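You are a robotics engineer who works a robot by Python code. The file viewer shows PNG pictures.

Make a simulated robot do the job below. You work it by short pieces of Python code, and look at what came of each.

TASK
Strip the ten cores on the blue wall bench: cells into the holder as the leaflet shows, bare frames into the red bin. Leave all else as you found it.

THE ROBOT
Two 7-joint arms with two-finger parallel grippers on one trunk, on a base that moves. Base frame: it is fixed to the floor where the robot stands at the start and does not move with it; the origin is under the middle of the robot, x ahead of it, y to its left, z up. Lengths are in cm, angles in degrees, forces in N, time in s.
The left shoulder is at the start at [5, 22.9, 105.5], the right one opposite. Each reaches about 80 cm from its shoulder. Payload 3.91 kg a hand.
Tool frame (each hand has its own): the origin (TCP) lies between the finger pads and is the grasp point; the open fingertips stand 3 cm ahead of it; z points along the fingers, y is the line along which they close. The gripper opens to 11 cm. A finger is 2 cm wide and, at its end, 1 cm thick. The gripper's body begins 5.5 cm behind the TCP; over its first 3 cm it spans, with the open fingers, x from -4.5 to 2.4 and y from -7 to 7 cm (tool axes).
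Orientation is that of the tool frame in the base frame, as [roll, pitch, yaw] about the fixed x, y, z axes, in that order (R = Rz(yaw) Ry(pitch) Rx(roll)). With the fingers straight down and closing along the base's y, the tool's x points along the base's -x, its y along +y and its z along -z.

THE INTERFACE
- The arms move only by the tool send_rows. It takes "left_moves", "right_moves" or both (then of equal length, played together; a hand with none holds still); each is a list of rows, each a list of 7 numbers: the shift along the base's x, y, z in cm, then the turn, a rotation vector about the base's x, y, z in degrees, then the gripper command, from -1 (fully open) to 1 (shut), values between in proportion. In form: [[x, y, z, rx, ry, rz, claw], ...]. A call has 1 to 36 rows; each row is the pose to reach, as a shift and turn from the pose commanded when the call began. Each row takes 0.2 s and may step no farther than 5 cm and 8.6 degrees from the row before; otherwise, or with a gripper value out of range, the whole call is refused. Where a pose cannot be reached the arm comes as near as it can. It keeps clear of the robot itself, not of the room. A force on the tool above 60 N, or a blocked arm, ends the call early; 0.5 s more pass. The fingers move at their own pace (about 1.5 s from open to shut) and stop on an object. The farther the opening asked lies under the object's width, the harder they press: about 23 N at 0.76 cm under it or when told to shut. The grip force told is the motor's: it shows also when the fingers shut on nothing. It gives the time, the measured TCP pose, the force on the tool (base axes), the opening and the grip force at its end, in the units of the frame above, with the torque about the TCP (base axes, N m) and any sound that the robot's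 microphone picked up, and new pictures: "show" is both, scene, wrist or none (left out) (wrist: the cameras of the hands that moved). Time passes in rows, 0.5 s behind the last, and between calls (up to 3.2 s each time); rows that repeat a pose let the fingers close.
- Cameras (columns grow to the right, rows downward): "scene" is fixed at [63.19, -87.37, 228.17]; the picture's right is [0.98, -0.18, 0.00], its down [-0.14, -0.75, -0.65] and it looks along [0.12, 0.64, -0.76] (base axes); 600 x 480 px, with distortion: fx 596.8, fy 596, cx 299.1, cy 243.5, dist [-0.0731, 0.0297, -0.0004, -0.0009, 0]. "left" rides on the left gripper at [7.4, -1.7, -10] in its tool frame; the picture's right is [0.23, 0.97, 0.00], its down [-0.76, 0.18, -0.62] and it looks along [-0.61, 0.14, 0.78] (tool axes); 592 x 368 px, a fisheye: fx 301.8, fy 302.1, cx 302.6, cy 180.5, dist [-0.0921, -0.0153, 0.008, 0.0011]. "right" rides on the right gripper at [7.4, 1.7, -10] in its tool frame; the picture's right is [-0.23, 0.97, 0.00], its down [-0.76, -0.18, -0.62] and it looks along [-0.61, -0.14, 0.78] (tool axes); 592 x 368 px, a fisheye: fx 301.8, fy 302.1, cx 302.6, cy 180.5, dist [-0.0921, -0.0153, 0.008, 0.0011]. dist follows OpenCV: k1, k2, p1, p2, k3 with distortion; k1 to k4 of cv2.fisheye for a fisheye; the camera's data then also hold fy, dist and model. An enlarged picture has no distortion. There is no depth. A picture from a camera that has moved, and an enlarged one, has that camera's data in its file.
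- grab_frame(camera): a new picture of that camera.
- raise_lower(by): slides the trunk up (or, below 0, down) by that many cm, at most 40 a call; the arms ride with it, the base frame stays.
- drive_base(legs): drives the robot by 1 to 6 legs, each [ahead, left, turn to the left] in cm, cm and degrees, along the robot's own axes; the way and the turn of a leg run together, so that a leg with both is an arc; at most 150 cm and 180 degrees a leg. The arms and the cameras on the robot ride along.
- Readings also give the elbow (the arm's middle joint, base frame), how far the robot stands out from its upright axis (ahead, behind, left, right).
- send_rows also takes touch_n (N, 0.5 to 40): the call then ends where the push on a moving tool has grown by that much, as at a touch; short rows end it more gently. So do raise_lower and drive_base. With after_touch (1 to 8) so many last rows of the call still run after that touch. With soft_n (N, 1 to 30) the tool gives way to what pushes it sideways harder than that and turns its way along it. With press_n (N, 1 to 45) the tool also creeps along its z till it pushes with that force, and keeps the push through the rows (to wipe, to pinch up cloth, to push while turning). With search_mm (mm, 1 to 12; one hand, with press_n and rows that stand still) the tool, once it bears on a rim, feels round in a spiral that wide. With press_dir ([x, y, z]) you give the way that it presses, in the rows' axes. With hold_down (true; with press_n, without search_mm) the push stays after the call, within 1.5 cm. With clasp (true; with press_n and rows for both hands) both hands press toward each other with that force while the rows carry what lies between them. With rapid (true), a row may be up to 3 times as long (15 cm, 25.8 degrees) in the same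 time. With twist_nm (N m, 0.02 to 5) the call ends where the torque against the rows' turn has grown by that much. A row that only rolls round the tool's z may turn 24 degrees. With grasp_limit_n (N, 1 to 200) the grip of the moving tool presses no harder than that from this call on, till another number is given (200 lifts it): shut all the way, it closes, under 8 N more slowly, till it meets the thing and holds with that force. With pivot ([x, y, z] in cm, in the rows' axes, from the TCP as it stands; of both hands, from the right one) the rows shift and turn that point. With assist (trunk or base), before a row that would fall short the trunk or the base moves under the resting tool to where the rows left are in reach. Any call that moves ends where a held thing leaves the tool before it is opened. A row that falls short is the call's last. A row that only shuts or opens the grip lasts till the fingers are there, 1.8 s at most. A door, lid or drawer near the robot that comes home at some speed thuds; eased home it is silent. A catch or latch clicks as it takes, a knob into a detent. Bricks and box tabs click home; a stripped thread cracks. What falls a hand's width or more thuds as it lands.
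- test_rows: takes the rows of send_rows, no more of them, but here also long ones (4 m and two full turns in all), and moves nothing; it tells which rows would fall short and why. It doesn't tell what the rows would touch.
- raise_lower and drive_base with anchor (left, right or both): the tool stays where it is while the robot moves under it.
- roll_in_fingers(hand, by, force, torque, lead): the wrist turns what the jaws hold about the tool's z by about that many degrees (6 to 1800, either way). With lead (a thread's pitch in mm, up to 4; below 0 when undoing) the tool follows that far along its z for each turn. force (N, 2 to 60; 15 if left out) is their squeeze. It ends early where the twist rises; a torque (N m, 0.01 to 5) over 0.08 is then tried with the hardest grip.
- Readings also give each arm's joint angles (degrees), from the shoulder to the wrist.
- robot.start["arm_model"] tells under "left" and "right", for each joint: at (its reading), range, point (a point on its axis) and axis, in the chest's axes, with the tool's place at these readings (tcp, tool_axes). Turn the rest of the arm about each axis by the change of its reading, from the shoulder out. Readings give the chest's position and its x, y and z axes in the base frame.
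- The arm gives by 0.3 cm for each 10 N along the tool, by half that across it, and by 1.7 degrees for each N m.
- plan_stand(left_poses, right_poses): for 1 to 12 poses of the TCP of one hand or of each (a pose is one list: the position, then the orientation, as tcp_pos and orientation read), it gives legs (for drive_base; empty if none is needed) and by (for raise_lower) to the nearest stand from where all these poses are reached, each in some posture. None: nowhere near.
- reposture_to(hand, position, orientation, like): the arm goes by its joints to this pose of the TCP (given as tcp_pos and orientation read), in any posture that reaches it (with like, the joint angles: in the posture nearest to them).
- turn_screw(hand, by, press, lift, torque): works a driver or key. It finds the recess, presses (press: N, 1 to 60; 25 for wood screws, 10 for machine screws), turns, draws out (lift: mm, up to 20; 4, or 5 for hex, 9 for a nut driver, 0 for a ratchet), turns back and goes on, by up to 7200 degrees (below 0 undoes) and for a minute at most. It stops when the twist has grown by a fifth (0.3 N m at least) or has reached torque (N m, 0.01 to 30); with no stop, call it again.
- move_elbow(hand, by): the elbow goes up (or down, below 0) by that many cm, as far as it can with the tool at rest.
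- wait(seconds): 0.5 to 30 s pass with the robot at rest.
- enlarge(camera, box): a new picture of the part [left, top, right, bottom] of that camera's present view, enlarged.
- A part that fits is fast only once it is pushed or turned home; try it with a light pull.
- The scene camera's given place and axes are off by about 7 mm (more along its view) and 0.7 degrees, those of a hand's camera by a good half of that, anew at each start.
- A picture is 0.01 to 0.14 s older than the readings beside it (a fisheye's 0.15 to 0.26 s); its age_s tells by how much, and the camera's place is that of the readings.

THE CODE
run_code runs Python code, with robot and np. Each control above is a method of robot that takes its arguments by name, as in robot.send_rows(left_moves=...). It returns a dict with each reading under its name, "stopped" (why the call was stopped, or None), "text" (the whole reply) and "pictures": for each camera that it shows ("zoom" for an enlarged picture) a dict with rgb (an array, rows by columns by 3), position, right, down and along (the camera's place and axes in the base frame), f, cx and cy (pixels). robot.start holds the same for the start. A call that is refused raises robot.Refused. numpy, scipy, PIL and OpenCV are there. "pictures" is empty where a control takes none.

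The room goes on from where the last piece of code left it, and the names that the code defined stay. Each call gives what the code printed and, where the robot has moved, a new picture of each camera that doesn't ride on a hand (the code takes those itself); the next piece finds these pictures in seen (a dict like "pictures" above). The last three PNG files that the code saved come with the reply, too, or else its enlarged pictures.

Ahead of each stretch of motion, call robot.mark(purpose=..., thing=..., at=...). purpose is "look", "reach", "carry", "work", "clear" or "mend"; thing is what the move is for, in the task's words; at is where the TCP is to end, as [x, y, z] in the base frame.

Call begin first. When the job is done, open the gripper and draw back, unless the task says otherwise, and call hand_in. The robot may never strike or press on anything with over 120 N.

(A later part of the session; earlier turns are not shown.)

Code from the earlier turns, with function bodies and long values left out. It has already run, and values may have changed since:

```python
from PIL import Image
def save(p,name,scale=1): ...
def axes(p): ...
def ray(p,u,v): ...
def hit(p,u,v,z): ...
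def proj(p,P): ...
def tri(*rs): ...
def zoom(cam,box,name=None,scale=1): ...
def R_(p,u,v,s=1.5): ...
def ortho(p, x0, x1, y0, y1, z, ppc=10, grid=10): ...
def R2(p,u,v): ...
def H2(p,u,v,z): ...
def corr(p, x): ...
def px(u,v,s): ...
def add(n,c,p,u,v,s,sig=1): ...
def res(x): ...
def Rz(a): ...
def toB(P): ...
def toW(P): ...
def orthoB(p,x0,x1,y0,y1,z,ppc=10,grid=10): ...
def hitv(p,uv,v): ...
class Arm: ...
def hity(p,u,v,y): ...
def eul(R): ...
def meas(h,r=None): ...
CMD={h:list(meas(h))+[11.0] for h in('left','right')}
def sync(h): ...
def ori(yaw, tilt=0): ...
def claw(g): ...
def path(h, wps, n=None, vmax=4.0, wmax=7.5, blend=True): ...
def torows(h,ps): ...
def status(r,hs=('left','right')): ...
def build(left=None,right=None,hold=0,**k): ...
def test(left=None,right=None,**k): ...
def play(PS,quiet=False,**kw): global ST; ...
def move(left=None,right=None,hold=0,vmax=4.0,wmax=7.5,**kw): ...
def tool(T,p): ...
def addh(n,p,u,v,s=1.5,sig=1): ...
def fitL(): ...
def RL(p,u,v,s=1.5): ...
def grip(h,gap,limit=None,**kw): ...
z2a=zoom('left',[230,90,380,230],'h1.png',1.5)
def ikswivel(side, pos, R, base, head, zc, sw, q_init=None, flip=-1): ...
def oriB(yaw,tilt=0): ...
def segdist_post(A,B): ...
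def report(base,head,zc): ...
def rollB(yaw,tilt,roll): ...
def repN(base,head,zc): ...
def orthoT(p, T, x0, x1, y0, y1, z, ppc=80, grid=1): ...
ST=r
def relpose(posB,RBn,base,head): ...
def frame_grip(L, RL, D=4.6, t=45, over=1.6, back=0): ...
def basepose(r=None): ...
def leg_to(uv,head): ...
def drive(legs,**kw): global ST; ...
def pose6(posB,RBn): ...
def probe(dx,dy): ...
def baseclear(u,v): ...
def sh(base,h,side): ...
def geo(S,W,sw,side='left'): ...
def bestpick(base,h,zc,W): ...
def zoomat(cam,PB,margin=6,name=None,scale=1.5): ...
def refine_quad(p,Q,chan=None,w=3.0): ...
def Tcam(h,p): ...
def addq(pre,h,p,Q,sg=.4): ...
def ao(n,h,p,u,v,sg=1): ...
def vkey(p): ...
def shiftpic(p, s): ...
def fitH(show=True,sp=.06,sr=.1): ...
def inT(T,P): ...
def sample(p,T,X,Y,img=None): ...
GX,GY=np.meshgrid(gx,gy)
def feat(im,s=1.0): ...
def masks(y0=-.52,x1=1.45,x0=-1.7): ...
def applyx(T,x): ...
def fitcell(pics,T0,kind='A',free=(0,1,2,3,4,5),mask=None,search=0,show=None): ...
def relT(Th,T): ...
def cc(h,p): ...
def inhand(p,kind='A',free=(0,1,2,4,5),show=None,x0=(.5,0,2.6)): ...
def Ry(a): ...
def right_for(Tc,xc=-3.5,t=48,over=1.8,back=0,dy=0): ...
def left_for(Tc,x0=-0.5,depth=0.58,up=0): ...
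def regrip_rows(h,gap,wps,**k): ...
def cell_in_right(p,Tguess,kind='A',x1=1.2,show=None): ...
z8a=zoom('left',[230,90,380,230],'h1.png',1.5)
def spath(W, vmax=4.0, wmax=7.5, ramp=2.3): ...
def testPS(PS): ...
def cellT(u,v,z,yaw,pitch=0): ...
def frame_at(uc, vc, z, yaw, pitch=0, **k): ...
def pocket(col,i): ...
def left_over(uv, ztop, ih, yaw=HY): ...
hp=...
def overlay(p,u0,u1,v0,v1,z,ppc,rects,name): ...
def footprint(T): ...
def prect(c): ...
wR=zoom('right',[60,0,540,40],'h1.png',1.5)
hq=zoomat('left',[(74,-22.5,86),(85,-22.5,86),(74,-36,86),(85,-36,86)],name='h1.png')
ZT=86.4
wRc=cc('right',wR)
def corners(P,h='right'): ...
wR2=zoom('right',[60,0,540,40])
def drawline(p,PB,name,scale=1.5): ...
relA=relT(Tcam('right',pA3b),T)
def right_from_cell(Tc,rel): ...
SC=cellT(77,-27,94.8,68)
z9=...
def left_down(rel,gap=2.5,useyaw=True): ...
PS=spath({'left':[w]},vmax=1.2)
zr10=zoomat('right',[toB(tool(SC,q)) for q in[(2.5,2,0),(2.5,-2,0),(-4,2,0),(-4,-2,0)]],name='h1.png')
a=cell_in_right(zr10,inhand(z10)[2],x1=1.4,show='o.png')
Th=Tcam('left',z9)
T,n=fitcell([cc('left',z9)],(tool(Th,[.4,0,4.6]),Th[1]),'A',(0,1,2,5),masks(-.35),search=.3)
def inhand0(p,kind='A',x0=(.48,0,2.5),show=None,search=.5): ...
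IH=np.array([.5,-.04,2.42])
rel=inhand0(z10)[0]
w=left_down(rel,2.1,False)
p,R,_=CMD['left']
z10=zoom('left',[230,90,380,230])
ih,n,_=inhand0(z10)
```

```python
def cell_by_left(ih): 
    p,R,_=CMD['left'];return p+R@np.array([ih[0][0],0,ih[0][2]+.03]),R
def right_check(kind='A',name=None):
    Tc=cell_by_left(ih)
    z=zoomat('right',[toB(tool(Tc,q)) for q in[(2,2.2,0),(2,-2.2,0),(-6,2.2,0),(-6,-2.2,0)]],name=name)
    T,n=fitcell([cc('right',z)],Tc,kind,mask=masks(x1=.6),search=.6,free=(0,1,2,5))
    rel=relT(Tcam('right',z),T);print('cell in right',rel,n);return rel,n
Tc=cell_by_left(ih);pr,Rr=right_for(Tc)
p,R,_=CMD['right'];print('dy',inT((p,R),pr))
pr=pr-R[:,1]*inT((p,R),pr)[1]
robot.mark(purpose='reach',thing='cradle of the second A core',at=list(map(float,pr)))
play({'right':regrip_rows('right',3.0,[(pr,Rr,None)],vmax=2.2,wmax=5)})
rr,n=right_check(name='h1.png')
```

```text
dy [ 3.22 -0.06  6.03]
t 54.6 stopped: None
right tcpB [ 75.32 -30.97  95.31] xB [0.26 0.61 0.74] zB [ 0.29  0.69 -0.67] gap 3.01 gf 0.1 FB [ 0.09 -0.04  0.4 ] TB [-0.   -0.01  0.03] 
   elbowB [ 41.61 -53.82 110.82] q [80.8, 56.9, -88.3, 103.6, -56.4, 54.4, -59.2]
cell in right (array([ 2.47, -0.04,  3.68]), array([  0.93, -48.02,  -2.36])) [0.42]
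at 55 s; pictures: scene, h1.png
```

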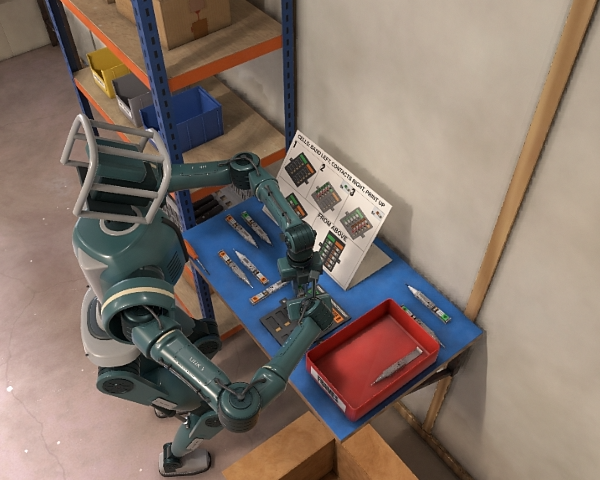

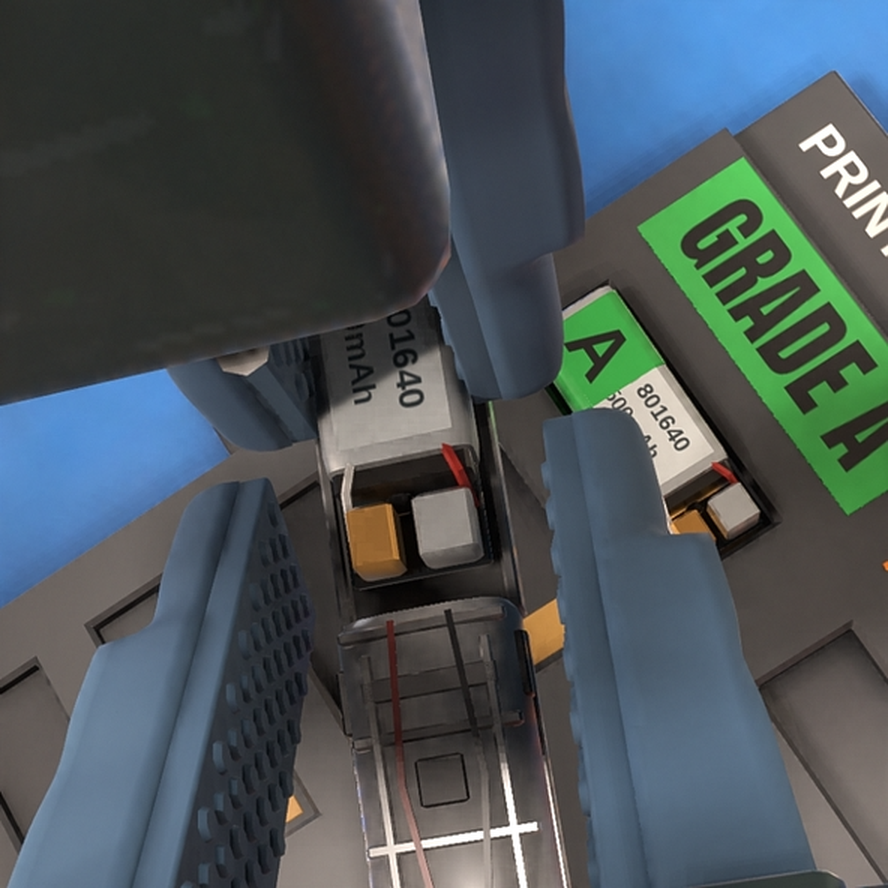

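```python
def heard(r): return [l for l in r['text'].split('\n') if l.startswith('heard')]
def pull(dy=0,dist=2.2):
    p,R,g=CMD['right'];p2=p+dy*R[:,1]
    robot.mark(purpose='reach',thing='cradle of the core',at=list(map(float,p2)))
    r=play({'right':([(p2,R,g)] if abs(dy)>.02 else [])+[(p2,R,0)]},quiet=True,grasp_limit_n=200)
    print('right gap',r['right_finger_gap'],'F',r['right_wrist_force'])
    assert 1.8<r['right_finger_gap']<2.1
    p,R,_=CMD['left'];nrm=-R[:,2]
    robot.mark(purpose='work',thing='pull the cell out of its frame',at=list(map(float,p+nrm*dist)))
    r=play({'left':[(p+nrm*z*dist,R,0) for z in (.12,.32,.52,.72,.9,1)]},touch_n=24)
    return r
r=pull();status(r,['right'])
z11=zoom('left',[230,90,380,230],'h1.png',1.5);ih,n,_=inhand0(z11);print(ih,n,inhand(z11)[0])
```

```text
right gap 1.95 F [-0.6, -0.7, 0.3]
t 57.0 stopped: None
left tcpB [ 76.78 -27.58  99.73] xB [0.38 0.92 0.  ] zB [-0.    0.01 -1.  ] gap 1.58 gf 23.3 FB [-0.76 -0.41 -0.5 ] TB [0. 0. 0.] 
   elbowB [ 80.38   2.12 116.53] q [94.8, -3.4, -87.0, 72.6, 94.0, -94.1, -11.9]
  >> heard: pop
t 57.0 stopped: None
right tcpB [ 75.31 -30.95  95.29] xB [0.26 0.61 0.74] zB [ 0.29  0.69 -0.67] gap 1.95 gf 23.4 FB [ 0.14 -0.85 -0.7 ] TB [ 0.01 -0.02  0.01] 
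   elbowB [ 41.61 -53.82 110.82] q [80.8, 56.9, -88.3, 103.6, -56.4, 54.4, -59.2]
  >> heard: pop
(array([ 0.53, -0.05,  2.48]), array([ 0.  , -0.  , -0.45])) [0.96] (array([ 0.49, -0.04,  2.55]), array([-0.  , -0.65, -0.39]))
at 57 s; pictures: scene, h1.png
```

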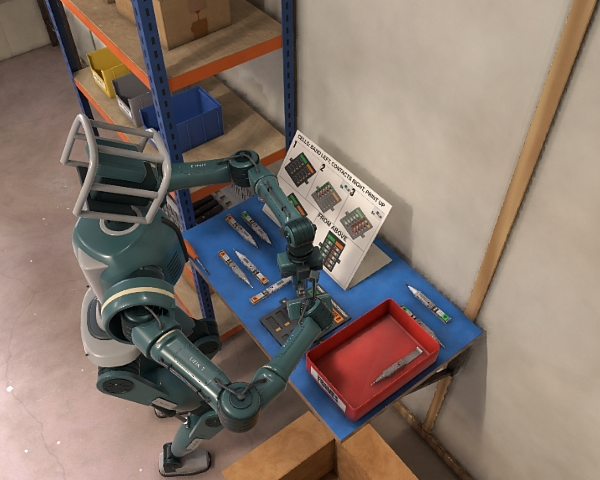

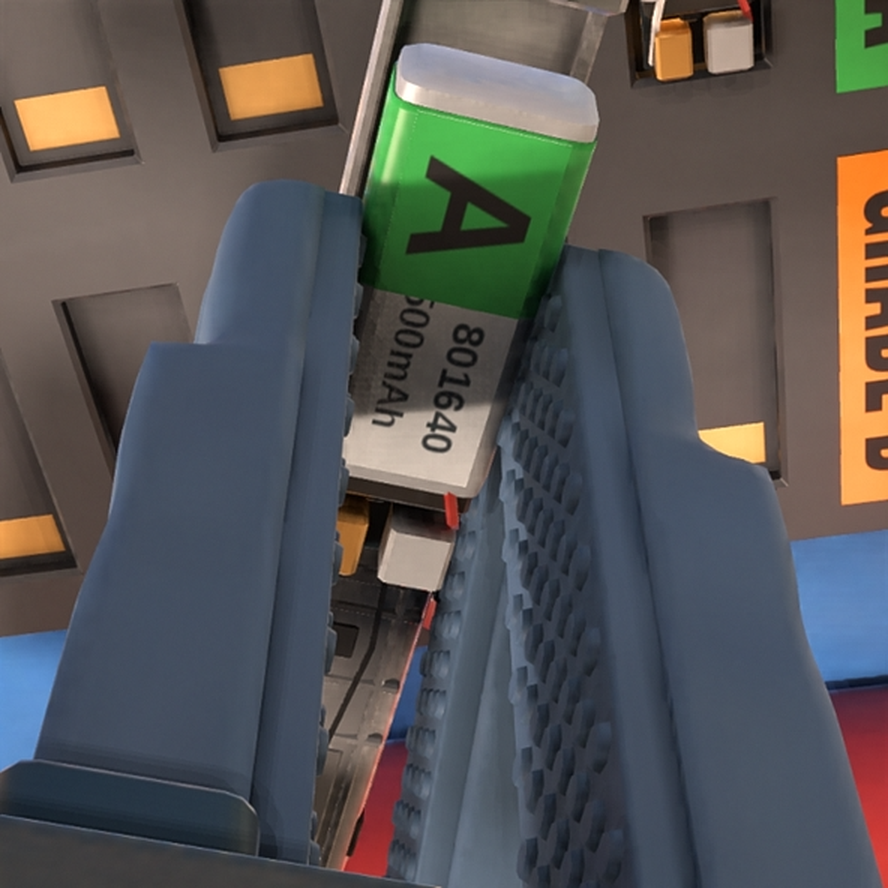

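```python
def left_over(uv,ztop,ih,yaw=90):
    Rc=ori(yaw);o=toW([uv[0],uv[1],ztop])+Rc@np.array([.715,0,0])
    return o-Rc@ih[0],Rc
def holder_view(col,i,kind,name='o.png'):
    c=pocket(col,i);us=(max(65.5,c[0]-7),min(85,c[0]+7))
    z=zoomat('left',[(us[0],c[1]+4.5,86),(us[1],c[1]+4.5,86),(us[0],c[1]-5,86),(us[1],c[1]-5,86)])
    ih,n,Tc=inhand0(z,kind);ctr=toB(tool(Tc,[-.715,0,0]));print('in hand',ih,n,'cell middle',ctr,'yaw %.2f'%np.degrees(np.arctan2(*toB(Tc[1][:,0])[[1,0]])))
    overlay(cc('left',z),c[0]-5.5,c[0]+5.5,c[1]-5,c[1]+5,86.28,90,[(footprint(Tc),'red')],name)
    return z,ih,ctr
p,R,_=CMD['left']
pv,Rv=left_over(pocket('A',3)+[0,.1],88.4,ih)
w1=frame_at(72,-39.5,95.4,66);w2=frame_at(83,-53,95.6,15,-4);w3=frame_at(85.5,-53.5,89.4,0,-6)
PS=spath({'left':[(p+[0,0,.6],None,None),(pv+[0,0,3],Rv,None),(pv,Rv,None)],'right':[(*w1,None),(*w2,None),(*w3,None)]})
print(corners(w3))
if testPS(PS):
    robot.mark(purpose='carry',thing='bare frame to the red bin, cell A to its pocket',at=list(map(float,w3[0])))
    play(PS)
    hp2,ih,ctr=holder_view('A',3,'A')
    zoom('scene',[295,290,455,430],'h2.png',1.5)
```

```text
[[ 85.57 -46.5   95.09]
 [ 85.57 -60.5   95.09]
 [ 82.08 -46.5   91.95]
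 [ 82.08 -60.5   91.95]
 [ 80.44 -53.5   90.47]
 [ 89.48 -53.5   87.17]
 [ 86.1  -55.2  102.43]]
13 rows: every row is in reach
t 60.1 stopped: None
left tcpB [ 77.06 -26.89  90.86] xB [-0.01  1.   -0.01] zB [-0.01 -0.01 -1.  ] gap 1.58 gf 23.7 FB [-0.36  0.18 -0.8 ] TB [0.02 0.01 0.01] 
   elbowB [ 80.78   3.08 112.03] q [86.5, -1.6, -93.3, 74.7, 87.8, -85.6, 11.0]
right tcpB [ 87.39 -53.42  89.31] xB [ 0.74 -0.    0.67] zB [ 0.67 -0.   -0.74] gap 1.95 gf 23.1 FB [ 0.04  0.09 -0.4 ] TB [-0.02 -0.   -0.01] 
   elbowB [ 45.82 -52.63 112.33] q [85.8, 48.8, -103.2, 75.3, -91.8, 31.3, 4.6]
in hand (array([ 0.54, -0.06,  2.47]), array([-0. , -0. , -0.4])) [0.97] cell middle [ 77.02 -27.02  88.4 ] yaw 90.64
at 60 s; pictures: scene, o.png, h2.png
```

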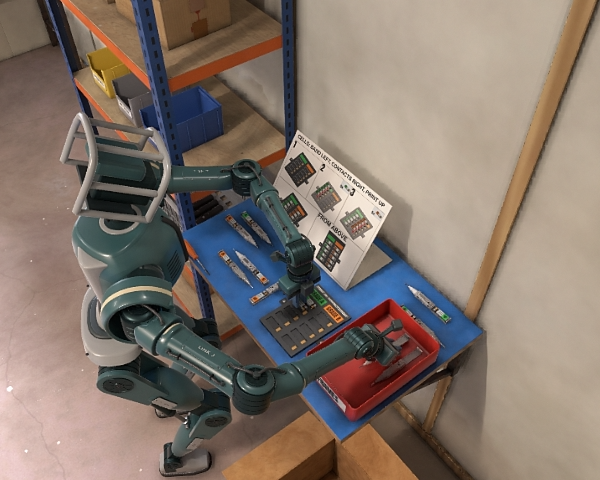

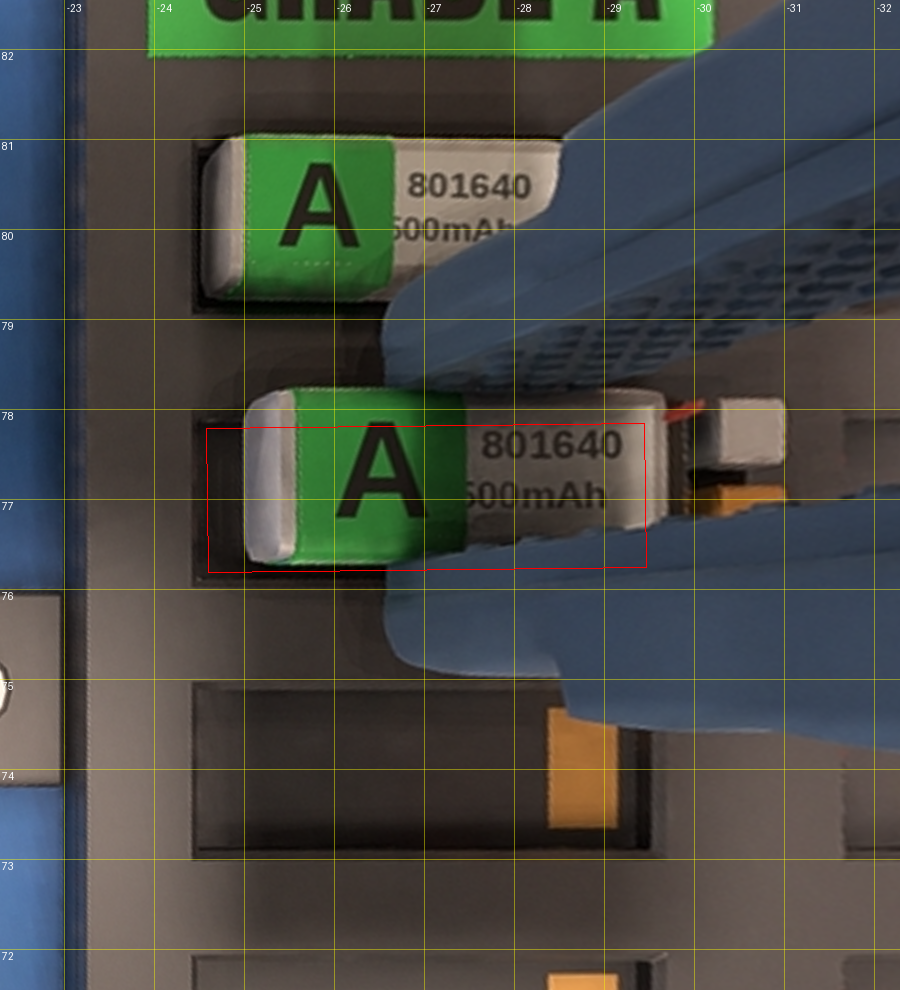

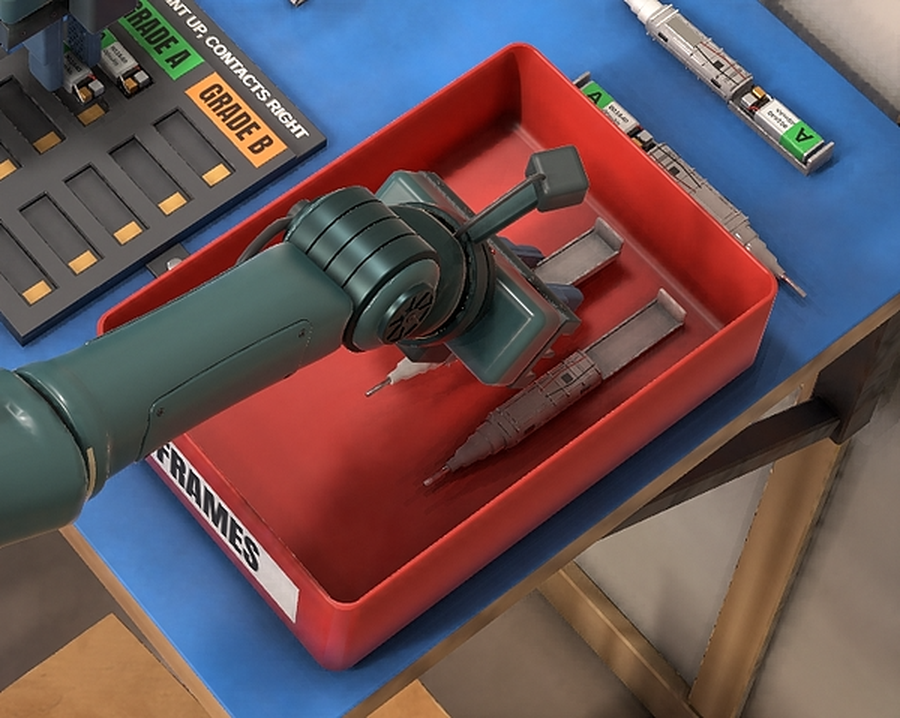

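```python
def seat(du,dv,dyaw,ctr,dropframe=True,kind='A',gap=2.05):
    p,R,_=CMD['left'];R2=Rz(dyaw)@R;p2=p+toW([du,dv,0]);d=ctr[2]-86.87
    zs=[-.2,-.6,-1.0,-(d-.2),-d,-(d+.15),-(d+.3)]
    PS={'left':[(p2+[0,0,z],R2,0) for z in zs]}
    if dropframe: PS['right']=[(CMD['right'][0],CMD['right'][1],3.0)]*len(zs)
    robot.mark(purpose='carry',thing='cell %s into its pocket'%kind+(', frame into the bin' if dropframe else ''),at=list(map(float,p2+[0,0,-d])))
    z0=meas('left')[0][2];keep=list(PS['right'][-1]) if dropframe else None
    r=play(PS,touch_n=4,quiet=True)
    if keep: CMD['right']=keep
    print('stopped',r['stopped'] is not None,'went down %.2f of %.2f'%(z0-meas('left')[0][2],d),'F',r['left_wrist_force'],heard(r))
    if z0-meas('left')[0][2]>d-.22:
        robot.mark(purpose='clear',thing='cell %s in its pocket'%kind,at=list(map(float,CMD['left'][0])))
        r=grip('left',gap,quiet=True);print('released',r['left_finger_gap'],r['left_wrist_force'],heard(r));return True
    return False
ok=seat(0,-.05,-.6,ctr)
hq,ih_,ctr_=holder_view('A',3,'A')
zoom('scene',[280,280,440,420],'h2.png',1.5);
```

```text
synced left
synced right
stopped True went down 1.66 of 1.53 F [0.6, 0.9, 0.3] []
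released 2.04 [-0.3, -0.2, -0.1] []
in hand (array([ 0.58, -0.05,  2.43]), array([-0.  , -0.  , -0.47])) [0.99] cell middle [ 76.85 -27.22  86.89] yaw 90.16
at 63 s; pictures: scene, o.png, h2.png
```

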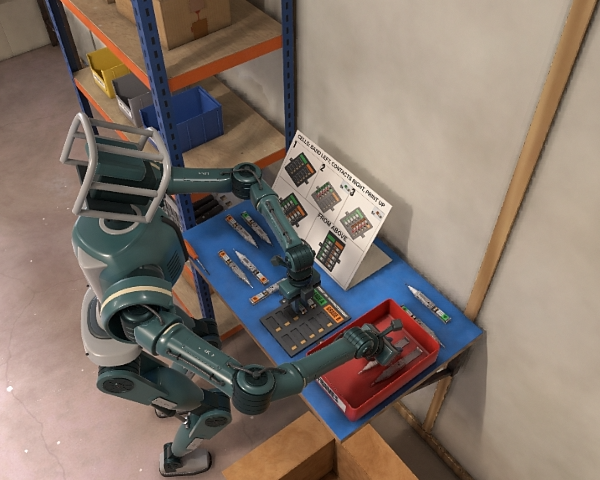

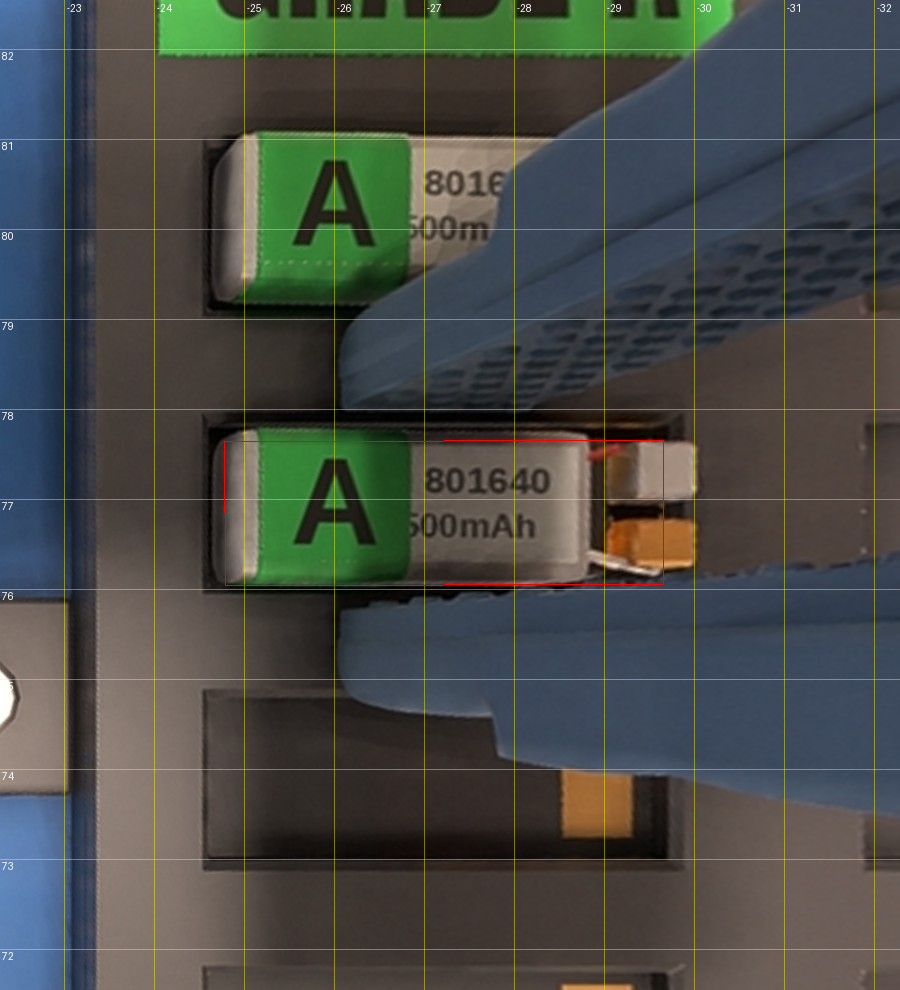

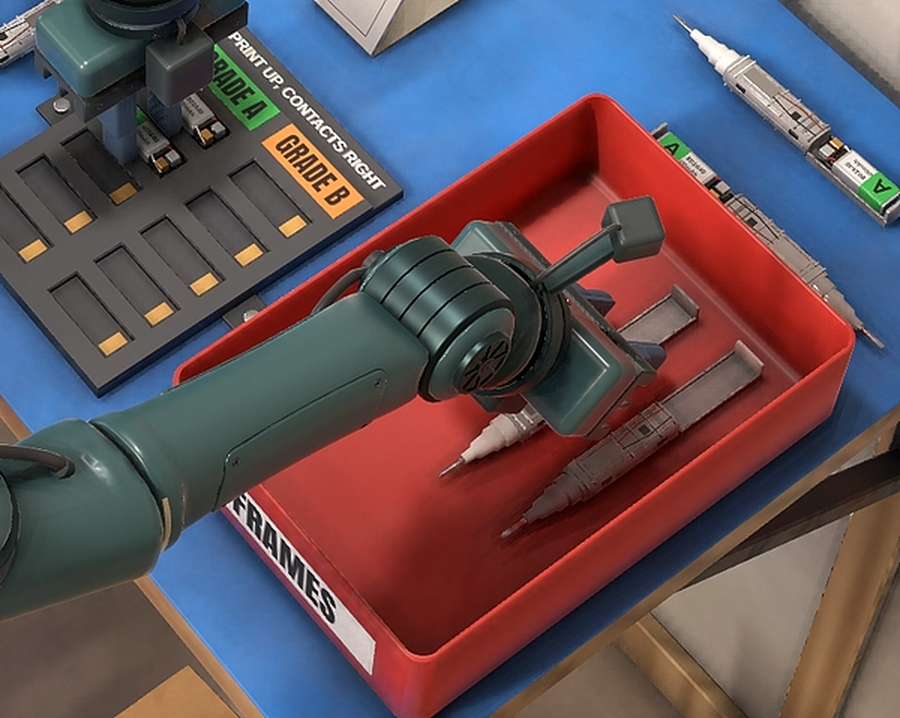

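```python
wR2c=cc('right',wR2)
def hray(p,q):
    o,d=ray(p,*px(*q,1.5));o=toB(o);d=toB(d);return o[:2],d[:2]/np.linalg.norm(d[:2])
def cross2(a,b):
    t=np.linalg.solve(np.c_[a[1],-b[1]],b[0]-a[0]);return a[0]+a[1]*t[0]
Image.fromarray(wR2['rgb'][0:170,380:592]).resize((1060,850),Image.LANCZOS).save('h1.png')
Image.fromarray(wR['rgb'][0:110,190:340]).resize((1050,770),Image.LANCZOS).save('h2.png')
orthoB(wR2c,94,116,-66,-34,ZT,32,1).save('o.png')
```

```text
at 63 s; pictures: h1.png, h2.png, o.png
```

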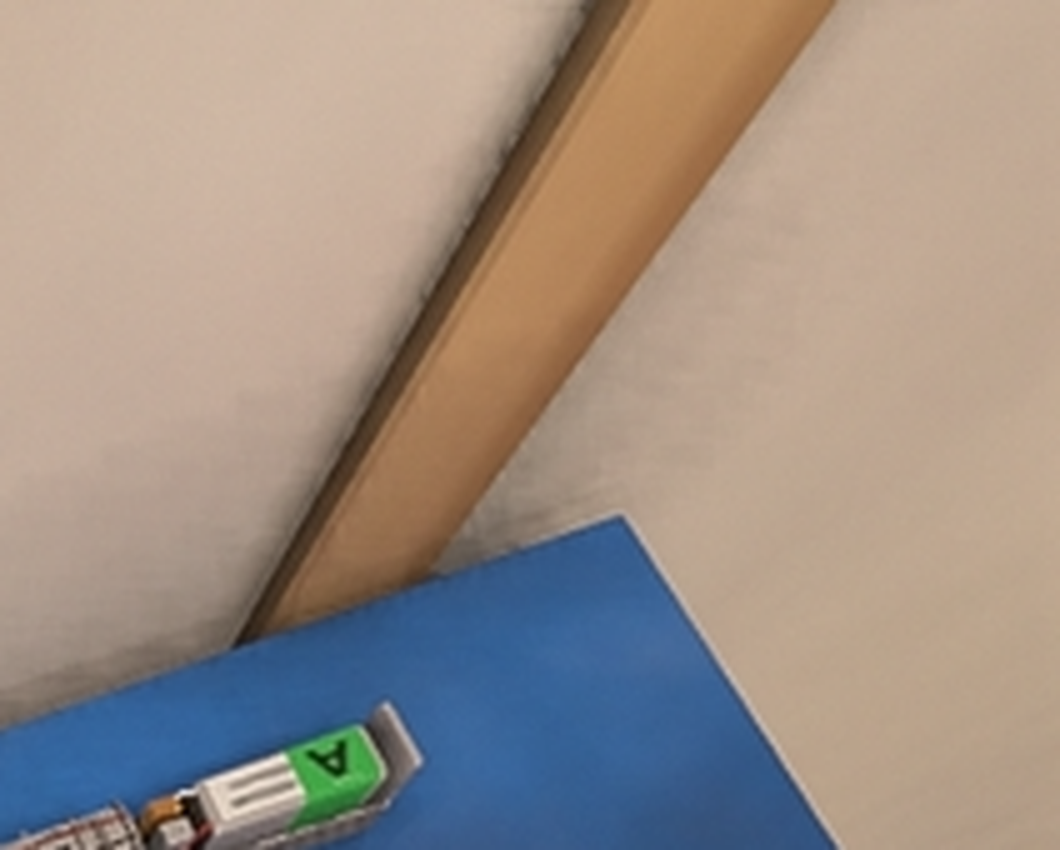

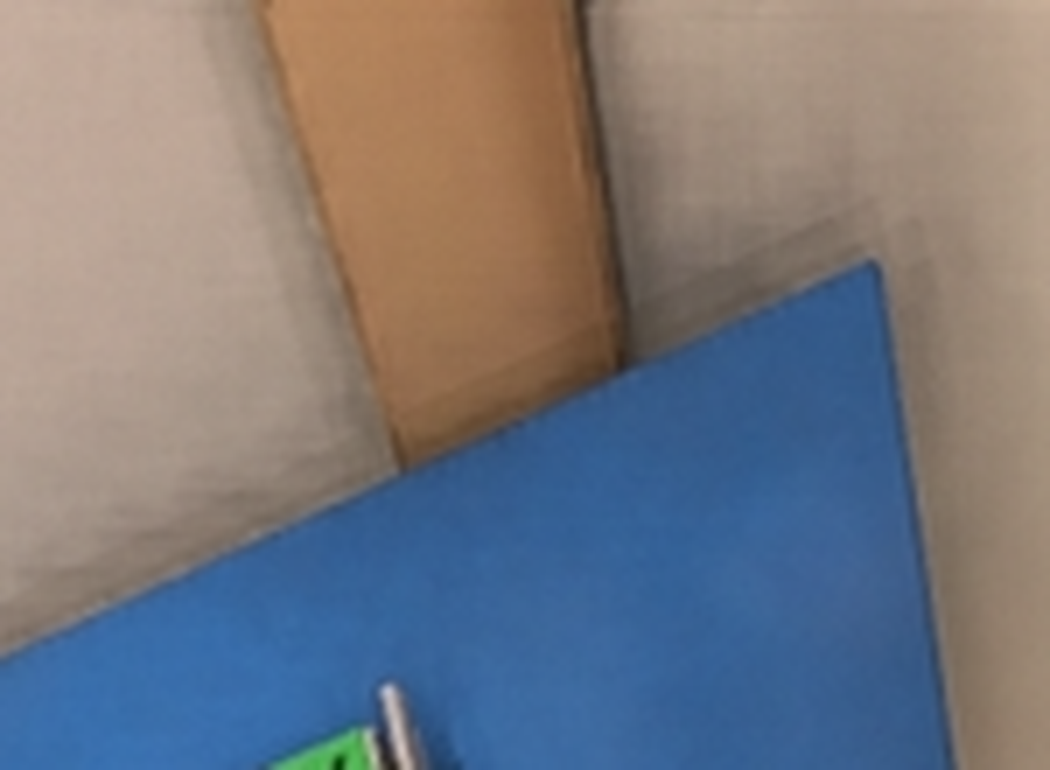

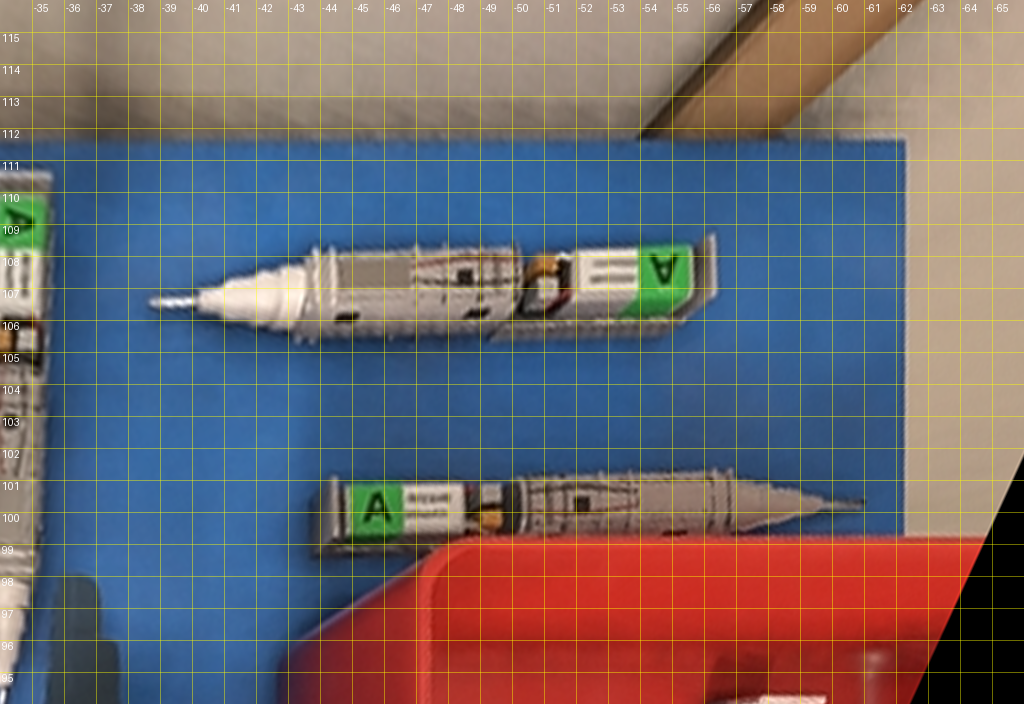

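```python
def hr(p,u,v,x0,y0,s):
    o,d=ray(p,x0+(u+.5)/s-.5,y0+(v+.5)/s-.5);o=toB(o);d=toB(d);return o[:2],d[:2]/np.linalg.norm(d[:2])
A_l=hr(wRc,330,235,190,0,7);A_r=hr(wRc,592,190,190,0,7)
B_wall=hr(wR2c,420,310,380,0,5);B_fl=hr(wR2c,447,310,380,0,5);B_r=hr(wR2c,615,305,380,0,5)
print('front left',cross2(A_l,B_fl),'front right',cross2(A_r,B_r))
fl=cross2(A_l,B_fl);print('wall',B_wall[0]+B_wall[1]*(fl[1]-B_wall[0][1])/B_wall[1][1])
zsw=zoom('scene',[380,230,500,350],'h1.png',1.5)
```

```text
front left [114.23 -56.75] front right [114.02 -60.59]
wall [114.96 -56.75]
at 63 s; pictures: h1.png
```

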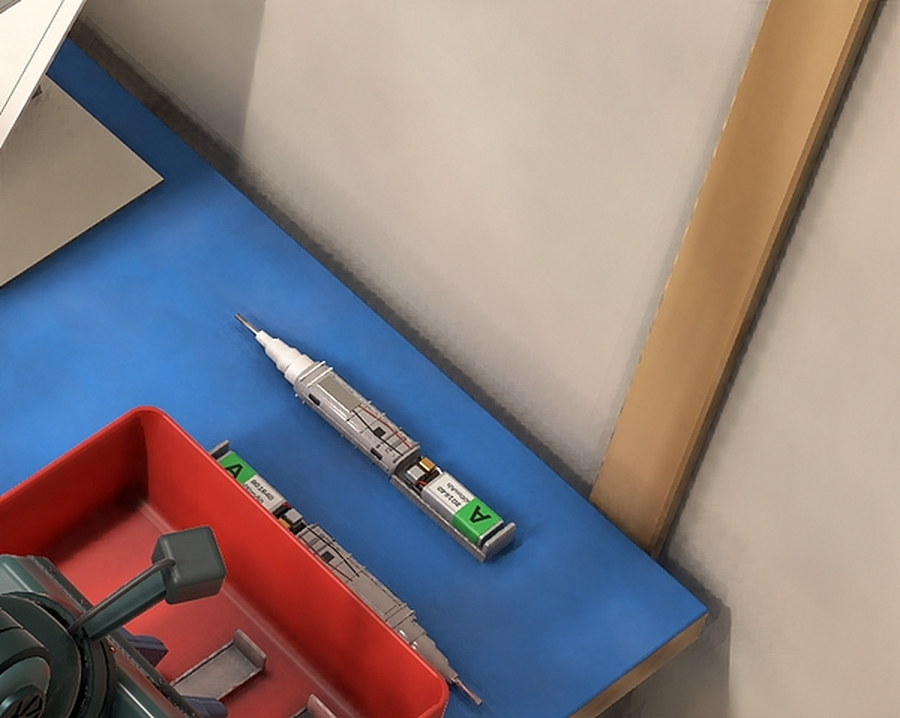

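```python
def local2W(pl,yawl,tilt=0):
    b,h=basepose();return toW(np.r_[b,0]+Rz(h)@np.array(pl,float)),ori(yawl+h,tilt)
N=((45,-0.6),-2)
LW=local2W((27,-18,104),93)
pl_,_=relpose((99,-46.6,99),np.eye(3),*N);RW=local2W(pl_,-88-N[1])
print(toB(LW[0]),toB(RW[0]))
p,R,_=CMD['left'];pr_,Rr_,_=CMD['right']
PS=spath({'left':[(p+[0,0,4],None,2.05),(toW([68,-26,101]),ori(78),2.6),(*LW,2.8)],
          'right':[(pr_+toW([-2,0,8.5]),None,3.0),(toW([80,-58,99.5]),ori(-50,-22),None),(*RW,2.6)]})
if testPS(PS):
    robot.mark(purpose='reach',thing='A core behind the bin',at=list(map(float,RW[0])))
    play(PS)
    b,h=basepose();E=Rz(N[1])@Rz(h).T@(toB(ST['left_elbow'])-np.r_[b,0])+np.r_[N[0],0];S=np.r_[sh(N[0],N[1],'left'),113.4]
    print('left elbow at N',E,'post',segdist_post(S,E))
```

```text
[ 56.99 -28.15 104.  ] [ 72.23 -63.71  99.  ]
20 rows: every row is in reach
t 67.2 stopped: None
left tcpB [ 56.95 -28.17 104.  ] xB [ 0.37  0.93 -0.  ] zB [-0. -0. -1.] gap 2.73 gf 0.0 FB [ 0.09 -0.49 -0.2 ] TB [-0.01  0.    0.  ] 
   elbowB [ 74.86  -3.83 118.94] q [99.5, -18.6, -80.6, 86.2, 98.7, -96.6, 18.7]
right tcpB [ 72.12 -63.74  99.03] xB [-0.35 -0.94  0.  ] zB [-0. -0. -1.] gap 2.63 gf 0.0 FB [-0.27  0.13  0.7 ] TB [-0.    0.01 -0.06] 
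   elbowB [ 44.28 -52.95 118.12] q [102.4, 51.6, -104.9, 59.7, -81.0, 89.5, 93.1]
left elbow at N [ 78.61   9.77 118.94] post 9.098834208980204
at 67 s; pictures: scene
```

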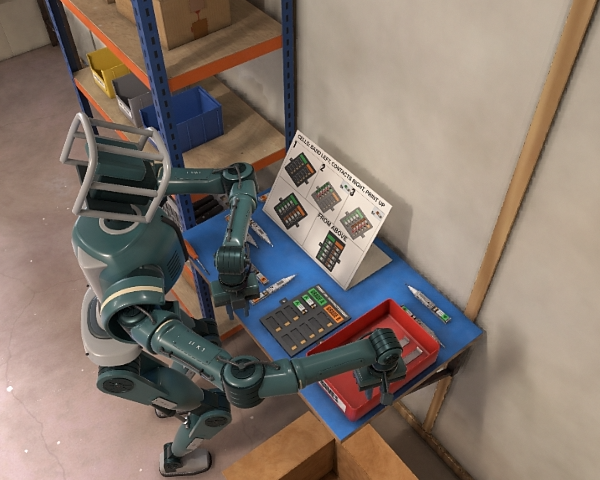

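```python
lg=leg_to(*N);print(lg)
robot.mark(purpose='reach',thing='A core behind the bin',at=list(map(float,toW([99,-46.6,99]))))
r=drive([lg]);print(baseclear(*basepose()[0]))
TA5=cellT(100.15,-46.55,ZT,91.7)
pA5=zoomat('right',[(97,-43,86),(103,-43,86),(97,-57,86),(103,-57,86)],name='h1.png')
T,n=fitcell([cc('right',pA5)],TA5,free=(0,1,5),search=1.5,show='o.png');print(toB(T[0]),relT(TA5,T),n)
wR3=zoom('right',[60,0,540,40],'h2.png',1.5)
```

```text
[5.058556075235726, 1.189387250174145, 22.400000000000002]
t 69.1 stopped: None
left tcpB [ 71.35 -19.62 104.04] xB [-0.01  1.   -0.  ] zB [-0. -0. -1.] gap 2.73 gf 0.1 FB [ 0.09 -0.49  0.4 ] TB [-0.04 -0.01  0.01] 
   elbowB [ 78.64   9.38 119.1 ] q [99.4, -18.5, -80.6, 86.2, 98.7, -96.6, 18.6]
right tcpB [ 98.85 -46.77  99.14] xB [ 0.03 -1.    0.  ] zB [ 0. -0. -1.] gap 2.63 gf 0.1 FB [-0.09  0.94 -0.2 ] TB [ 0.01 -0.03  0.01] 
   elbowB [ 68.67 -47.26 118.04] q [102.4, 51.6, -104.9, 59.7, -81.0, 89.5, 93.1]
base (array([44.65, -0.43]), -2.0) [61.2, 29.5, 29.5, 54.4] [40.65, 19.5, 113.9]
31.771513454490243
[100.13 -46.68  86.4 ] (array([-0.13, -0.02,  0.  ]), array([ 0. ,  0. , -0.4])) [0.99]
at 69 s; pictures: scene, h1.png, o.png, h2.png
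```

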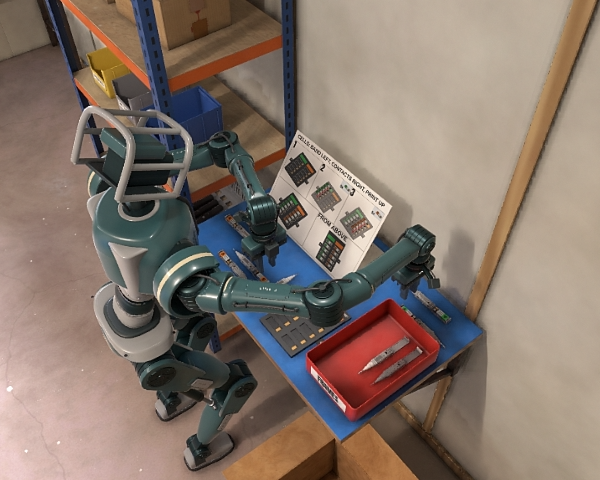

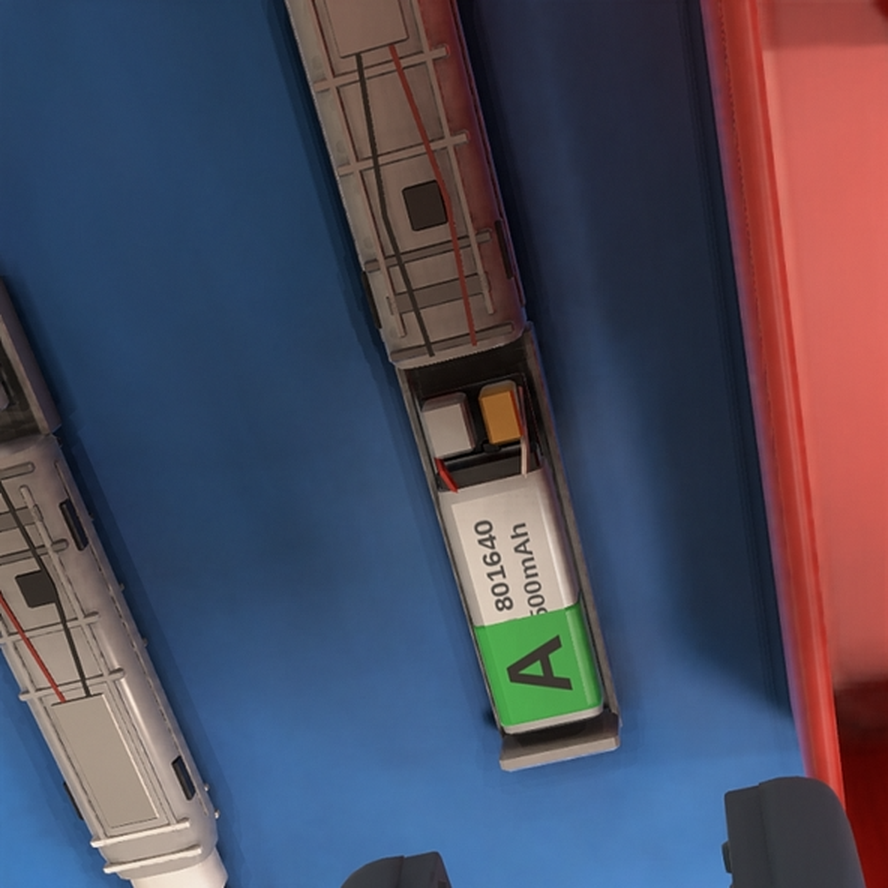

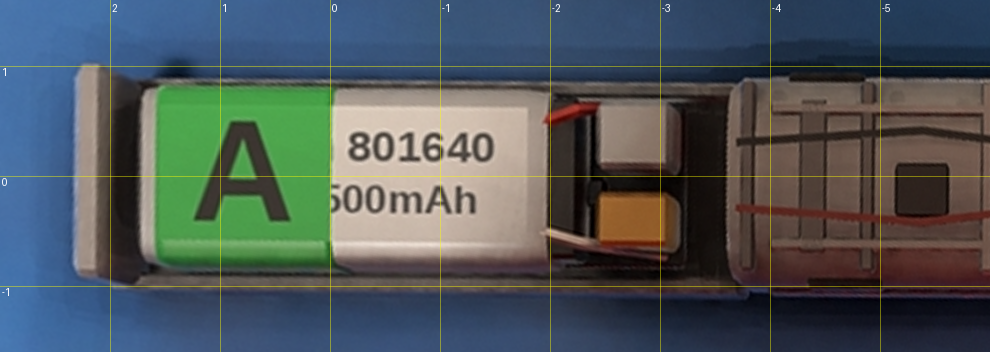

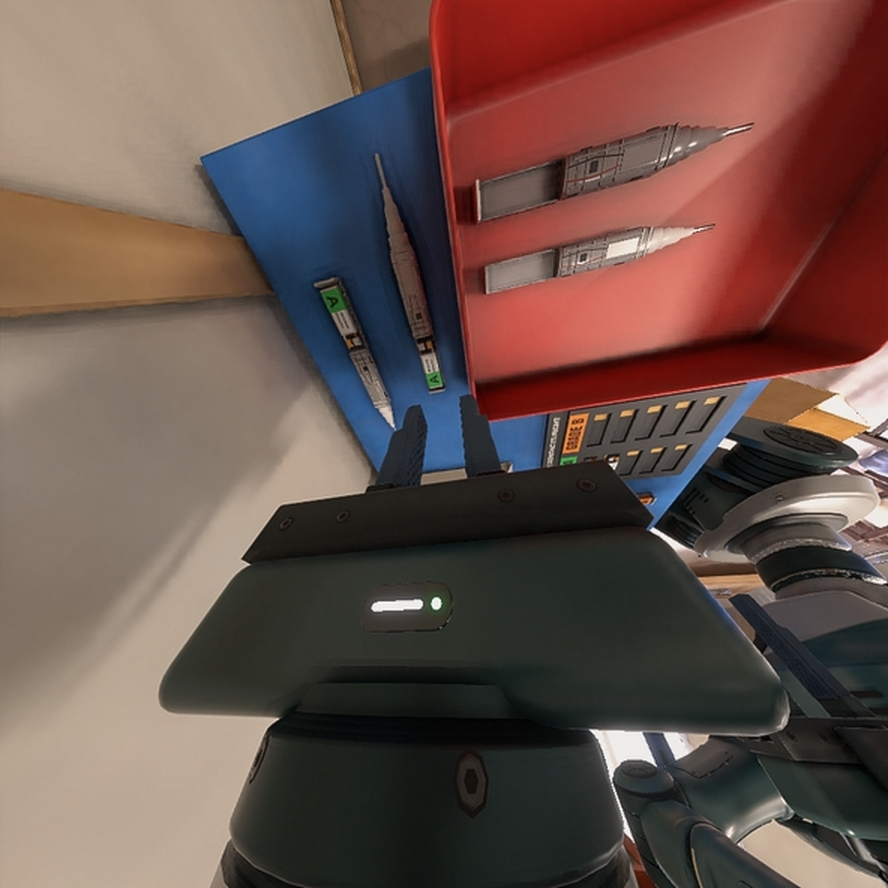

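```python
print('rim outer',toB(hit(cc('right',pA5),*px(757,450,1.5),92.6)))
TA4=cellT(107.45,-54.1,ZT,-90)
pA4=zoomat('right',[(105,-39,86),(110,-39,86),(105,-57,86),(110,-57,86)])
T4,n=fitcell([cc('right',pA4)],TA4,free=(0,1,5),search=1.5);print('A4',toB(T4[0]),relT(TA4,T4),n)
orthoB(cc('right',pA4),103,112,-58,-38,ZT+.1,50,1).save('o.png')
TA5=(T[0],ori(92.5))
gA5=(tool(TA5,[-.5,0,.55-3]),ori(-87.5))
PS=spath({'right':[(gA5[0]+[0,0,8],gA5[1],2.3),(*gA5,2.3)]},vmax=2.5)
if testPS(PS):
    robot.mark(purpose='reach',thing='A core behind the bin',at=list(map(float,gA5[0])))
    r=play(PS,touch_n=5)
    pA5b=zoom('right',[220,70,380,230],'h1.png',1.5)
    T,n=fitcell([cc('right',pA5b)],TA5,free=(0,1,2,5),search=.6,mask=masks(x1=1.4)&(GY>-.3));print(toB(T[0]),inT(Tcam('right',pA5b),T[0]),n)
```

```text
rim outer [ 96.63 -49.93  92.6 ]
A4 [107.47 -53.88  86.4 ] (array([-0.22, -0.02,  0.  ]), array([ 0.  ,  0.  , -2.42])) [0.99]
6 rows: every row is in reach
t 73.7 stopped: None
right tcpB [100.15 -47.14  88.91] xB [ 0.04 -1.    0.01] zB [-0.   -0.01 -1.  ] gap 2.3 gf 0.1 FB [ 0.49  0.54 -0.1 ] TB [0.03 0.01 0.  ] 
   elbowB [ 70.77 -45.93 113.73] q [90.2, 47.8, -104.9, 52.7, -81.0, 78.5, 89.5]
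[ 99.94 -46.66  86.05] [-0.4   0.08  2.73] [0.99]
at 74 s; pictures: scene, o.png, h1.png
```

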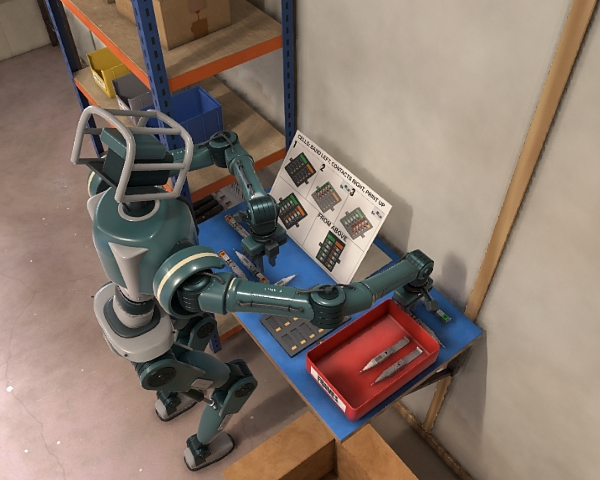

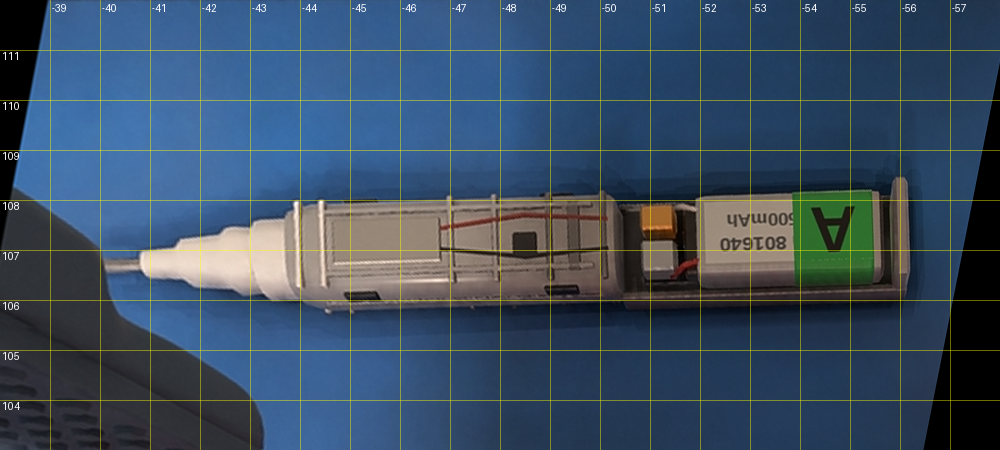

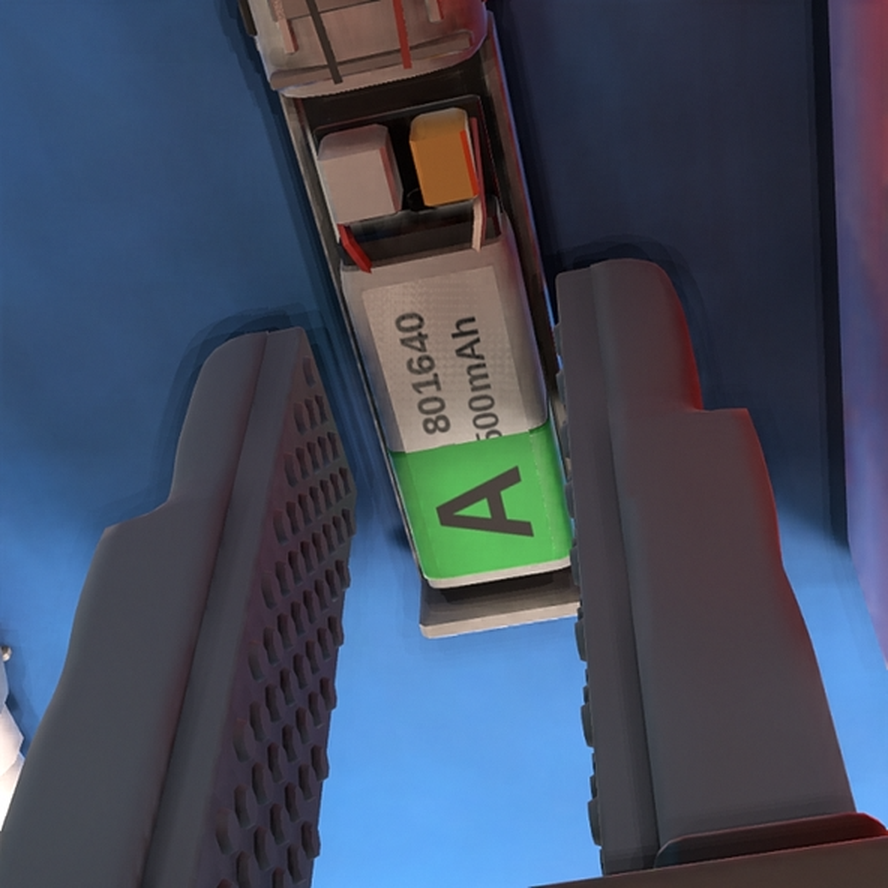

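```python
p,R,g=CMD['right'];p2=p+[0,0,-.12]+0.06*R[:,1]
r=play({'right':[(p2,R,g),(p2,R,g),(p2,R,0)]},grasp_limit_n=200)
zg=p2[2]
SD=np.array([87.3,-7.3])
pl_,Rl_,_=CMD['left']
PS=spath({'right':[(p2+toW([.2,0,9.8]),None,0),(toW([89,-38,zg+9.8]),ori(-90),None),(toW([88.5,-26,zg+8.5]),None,None),(toW([*SD,zg+4]),None,None),(toW([*SD,zg+.6]),None,None)],
          'left':[(pl_+[0,0,3],None,None),(pl_+[0,0,7],None,None),(None,None,None),(None,None,None),(None,None,None)]},vmax=3.8)
ok=testPS(PS)
```

```text
t 74.6 stopped: None
right tcpB [100.17 -47.04  88.77] xB [ 0.04 -1.    0.01] zB [-0.   -0.01 -1.  ] gap 1.54 gf 22.5 FB [-0.58  0.18  0.2 ] TB [0.02 0.01 0.01] 
   elbowB [ 70.77 -45.93 113.73] q [90.0, 47.7, -104.9, 52.6, -81.0, 78.4, 89.5]
18 rows: every row is in reach
at 75 s; pictures: scene
```

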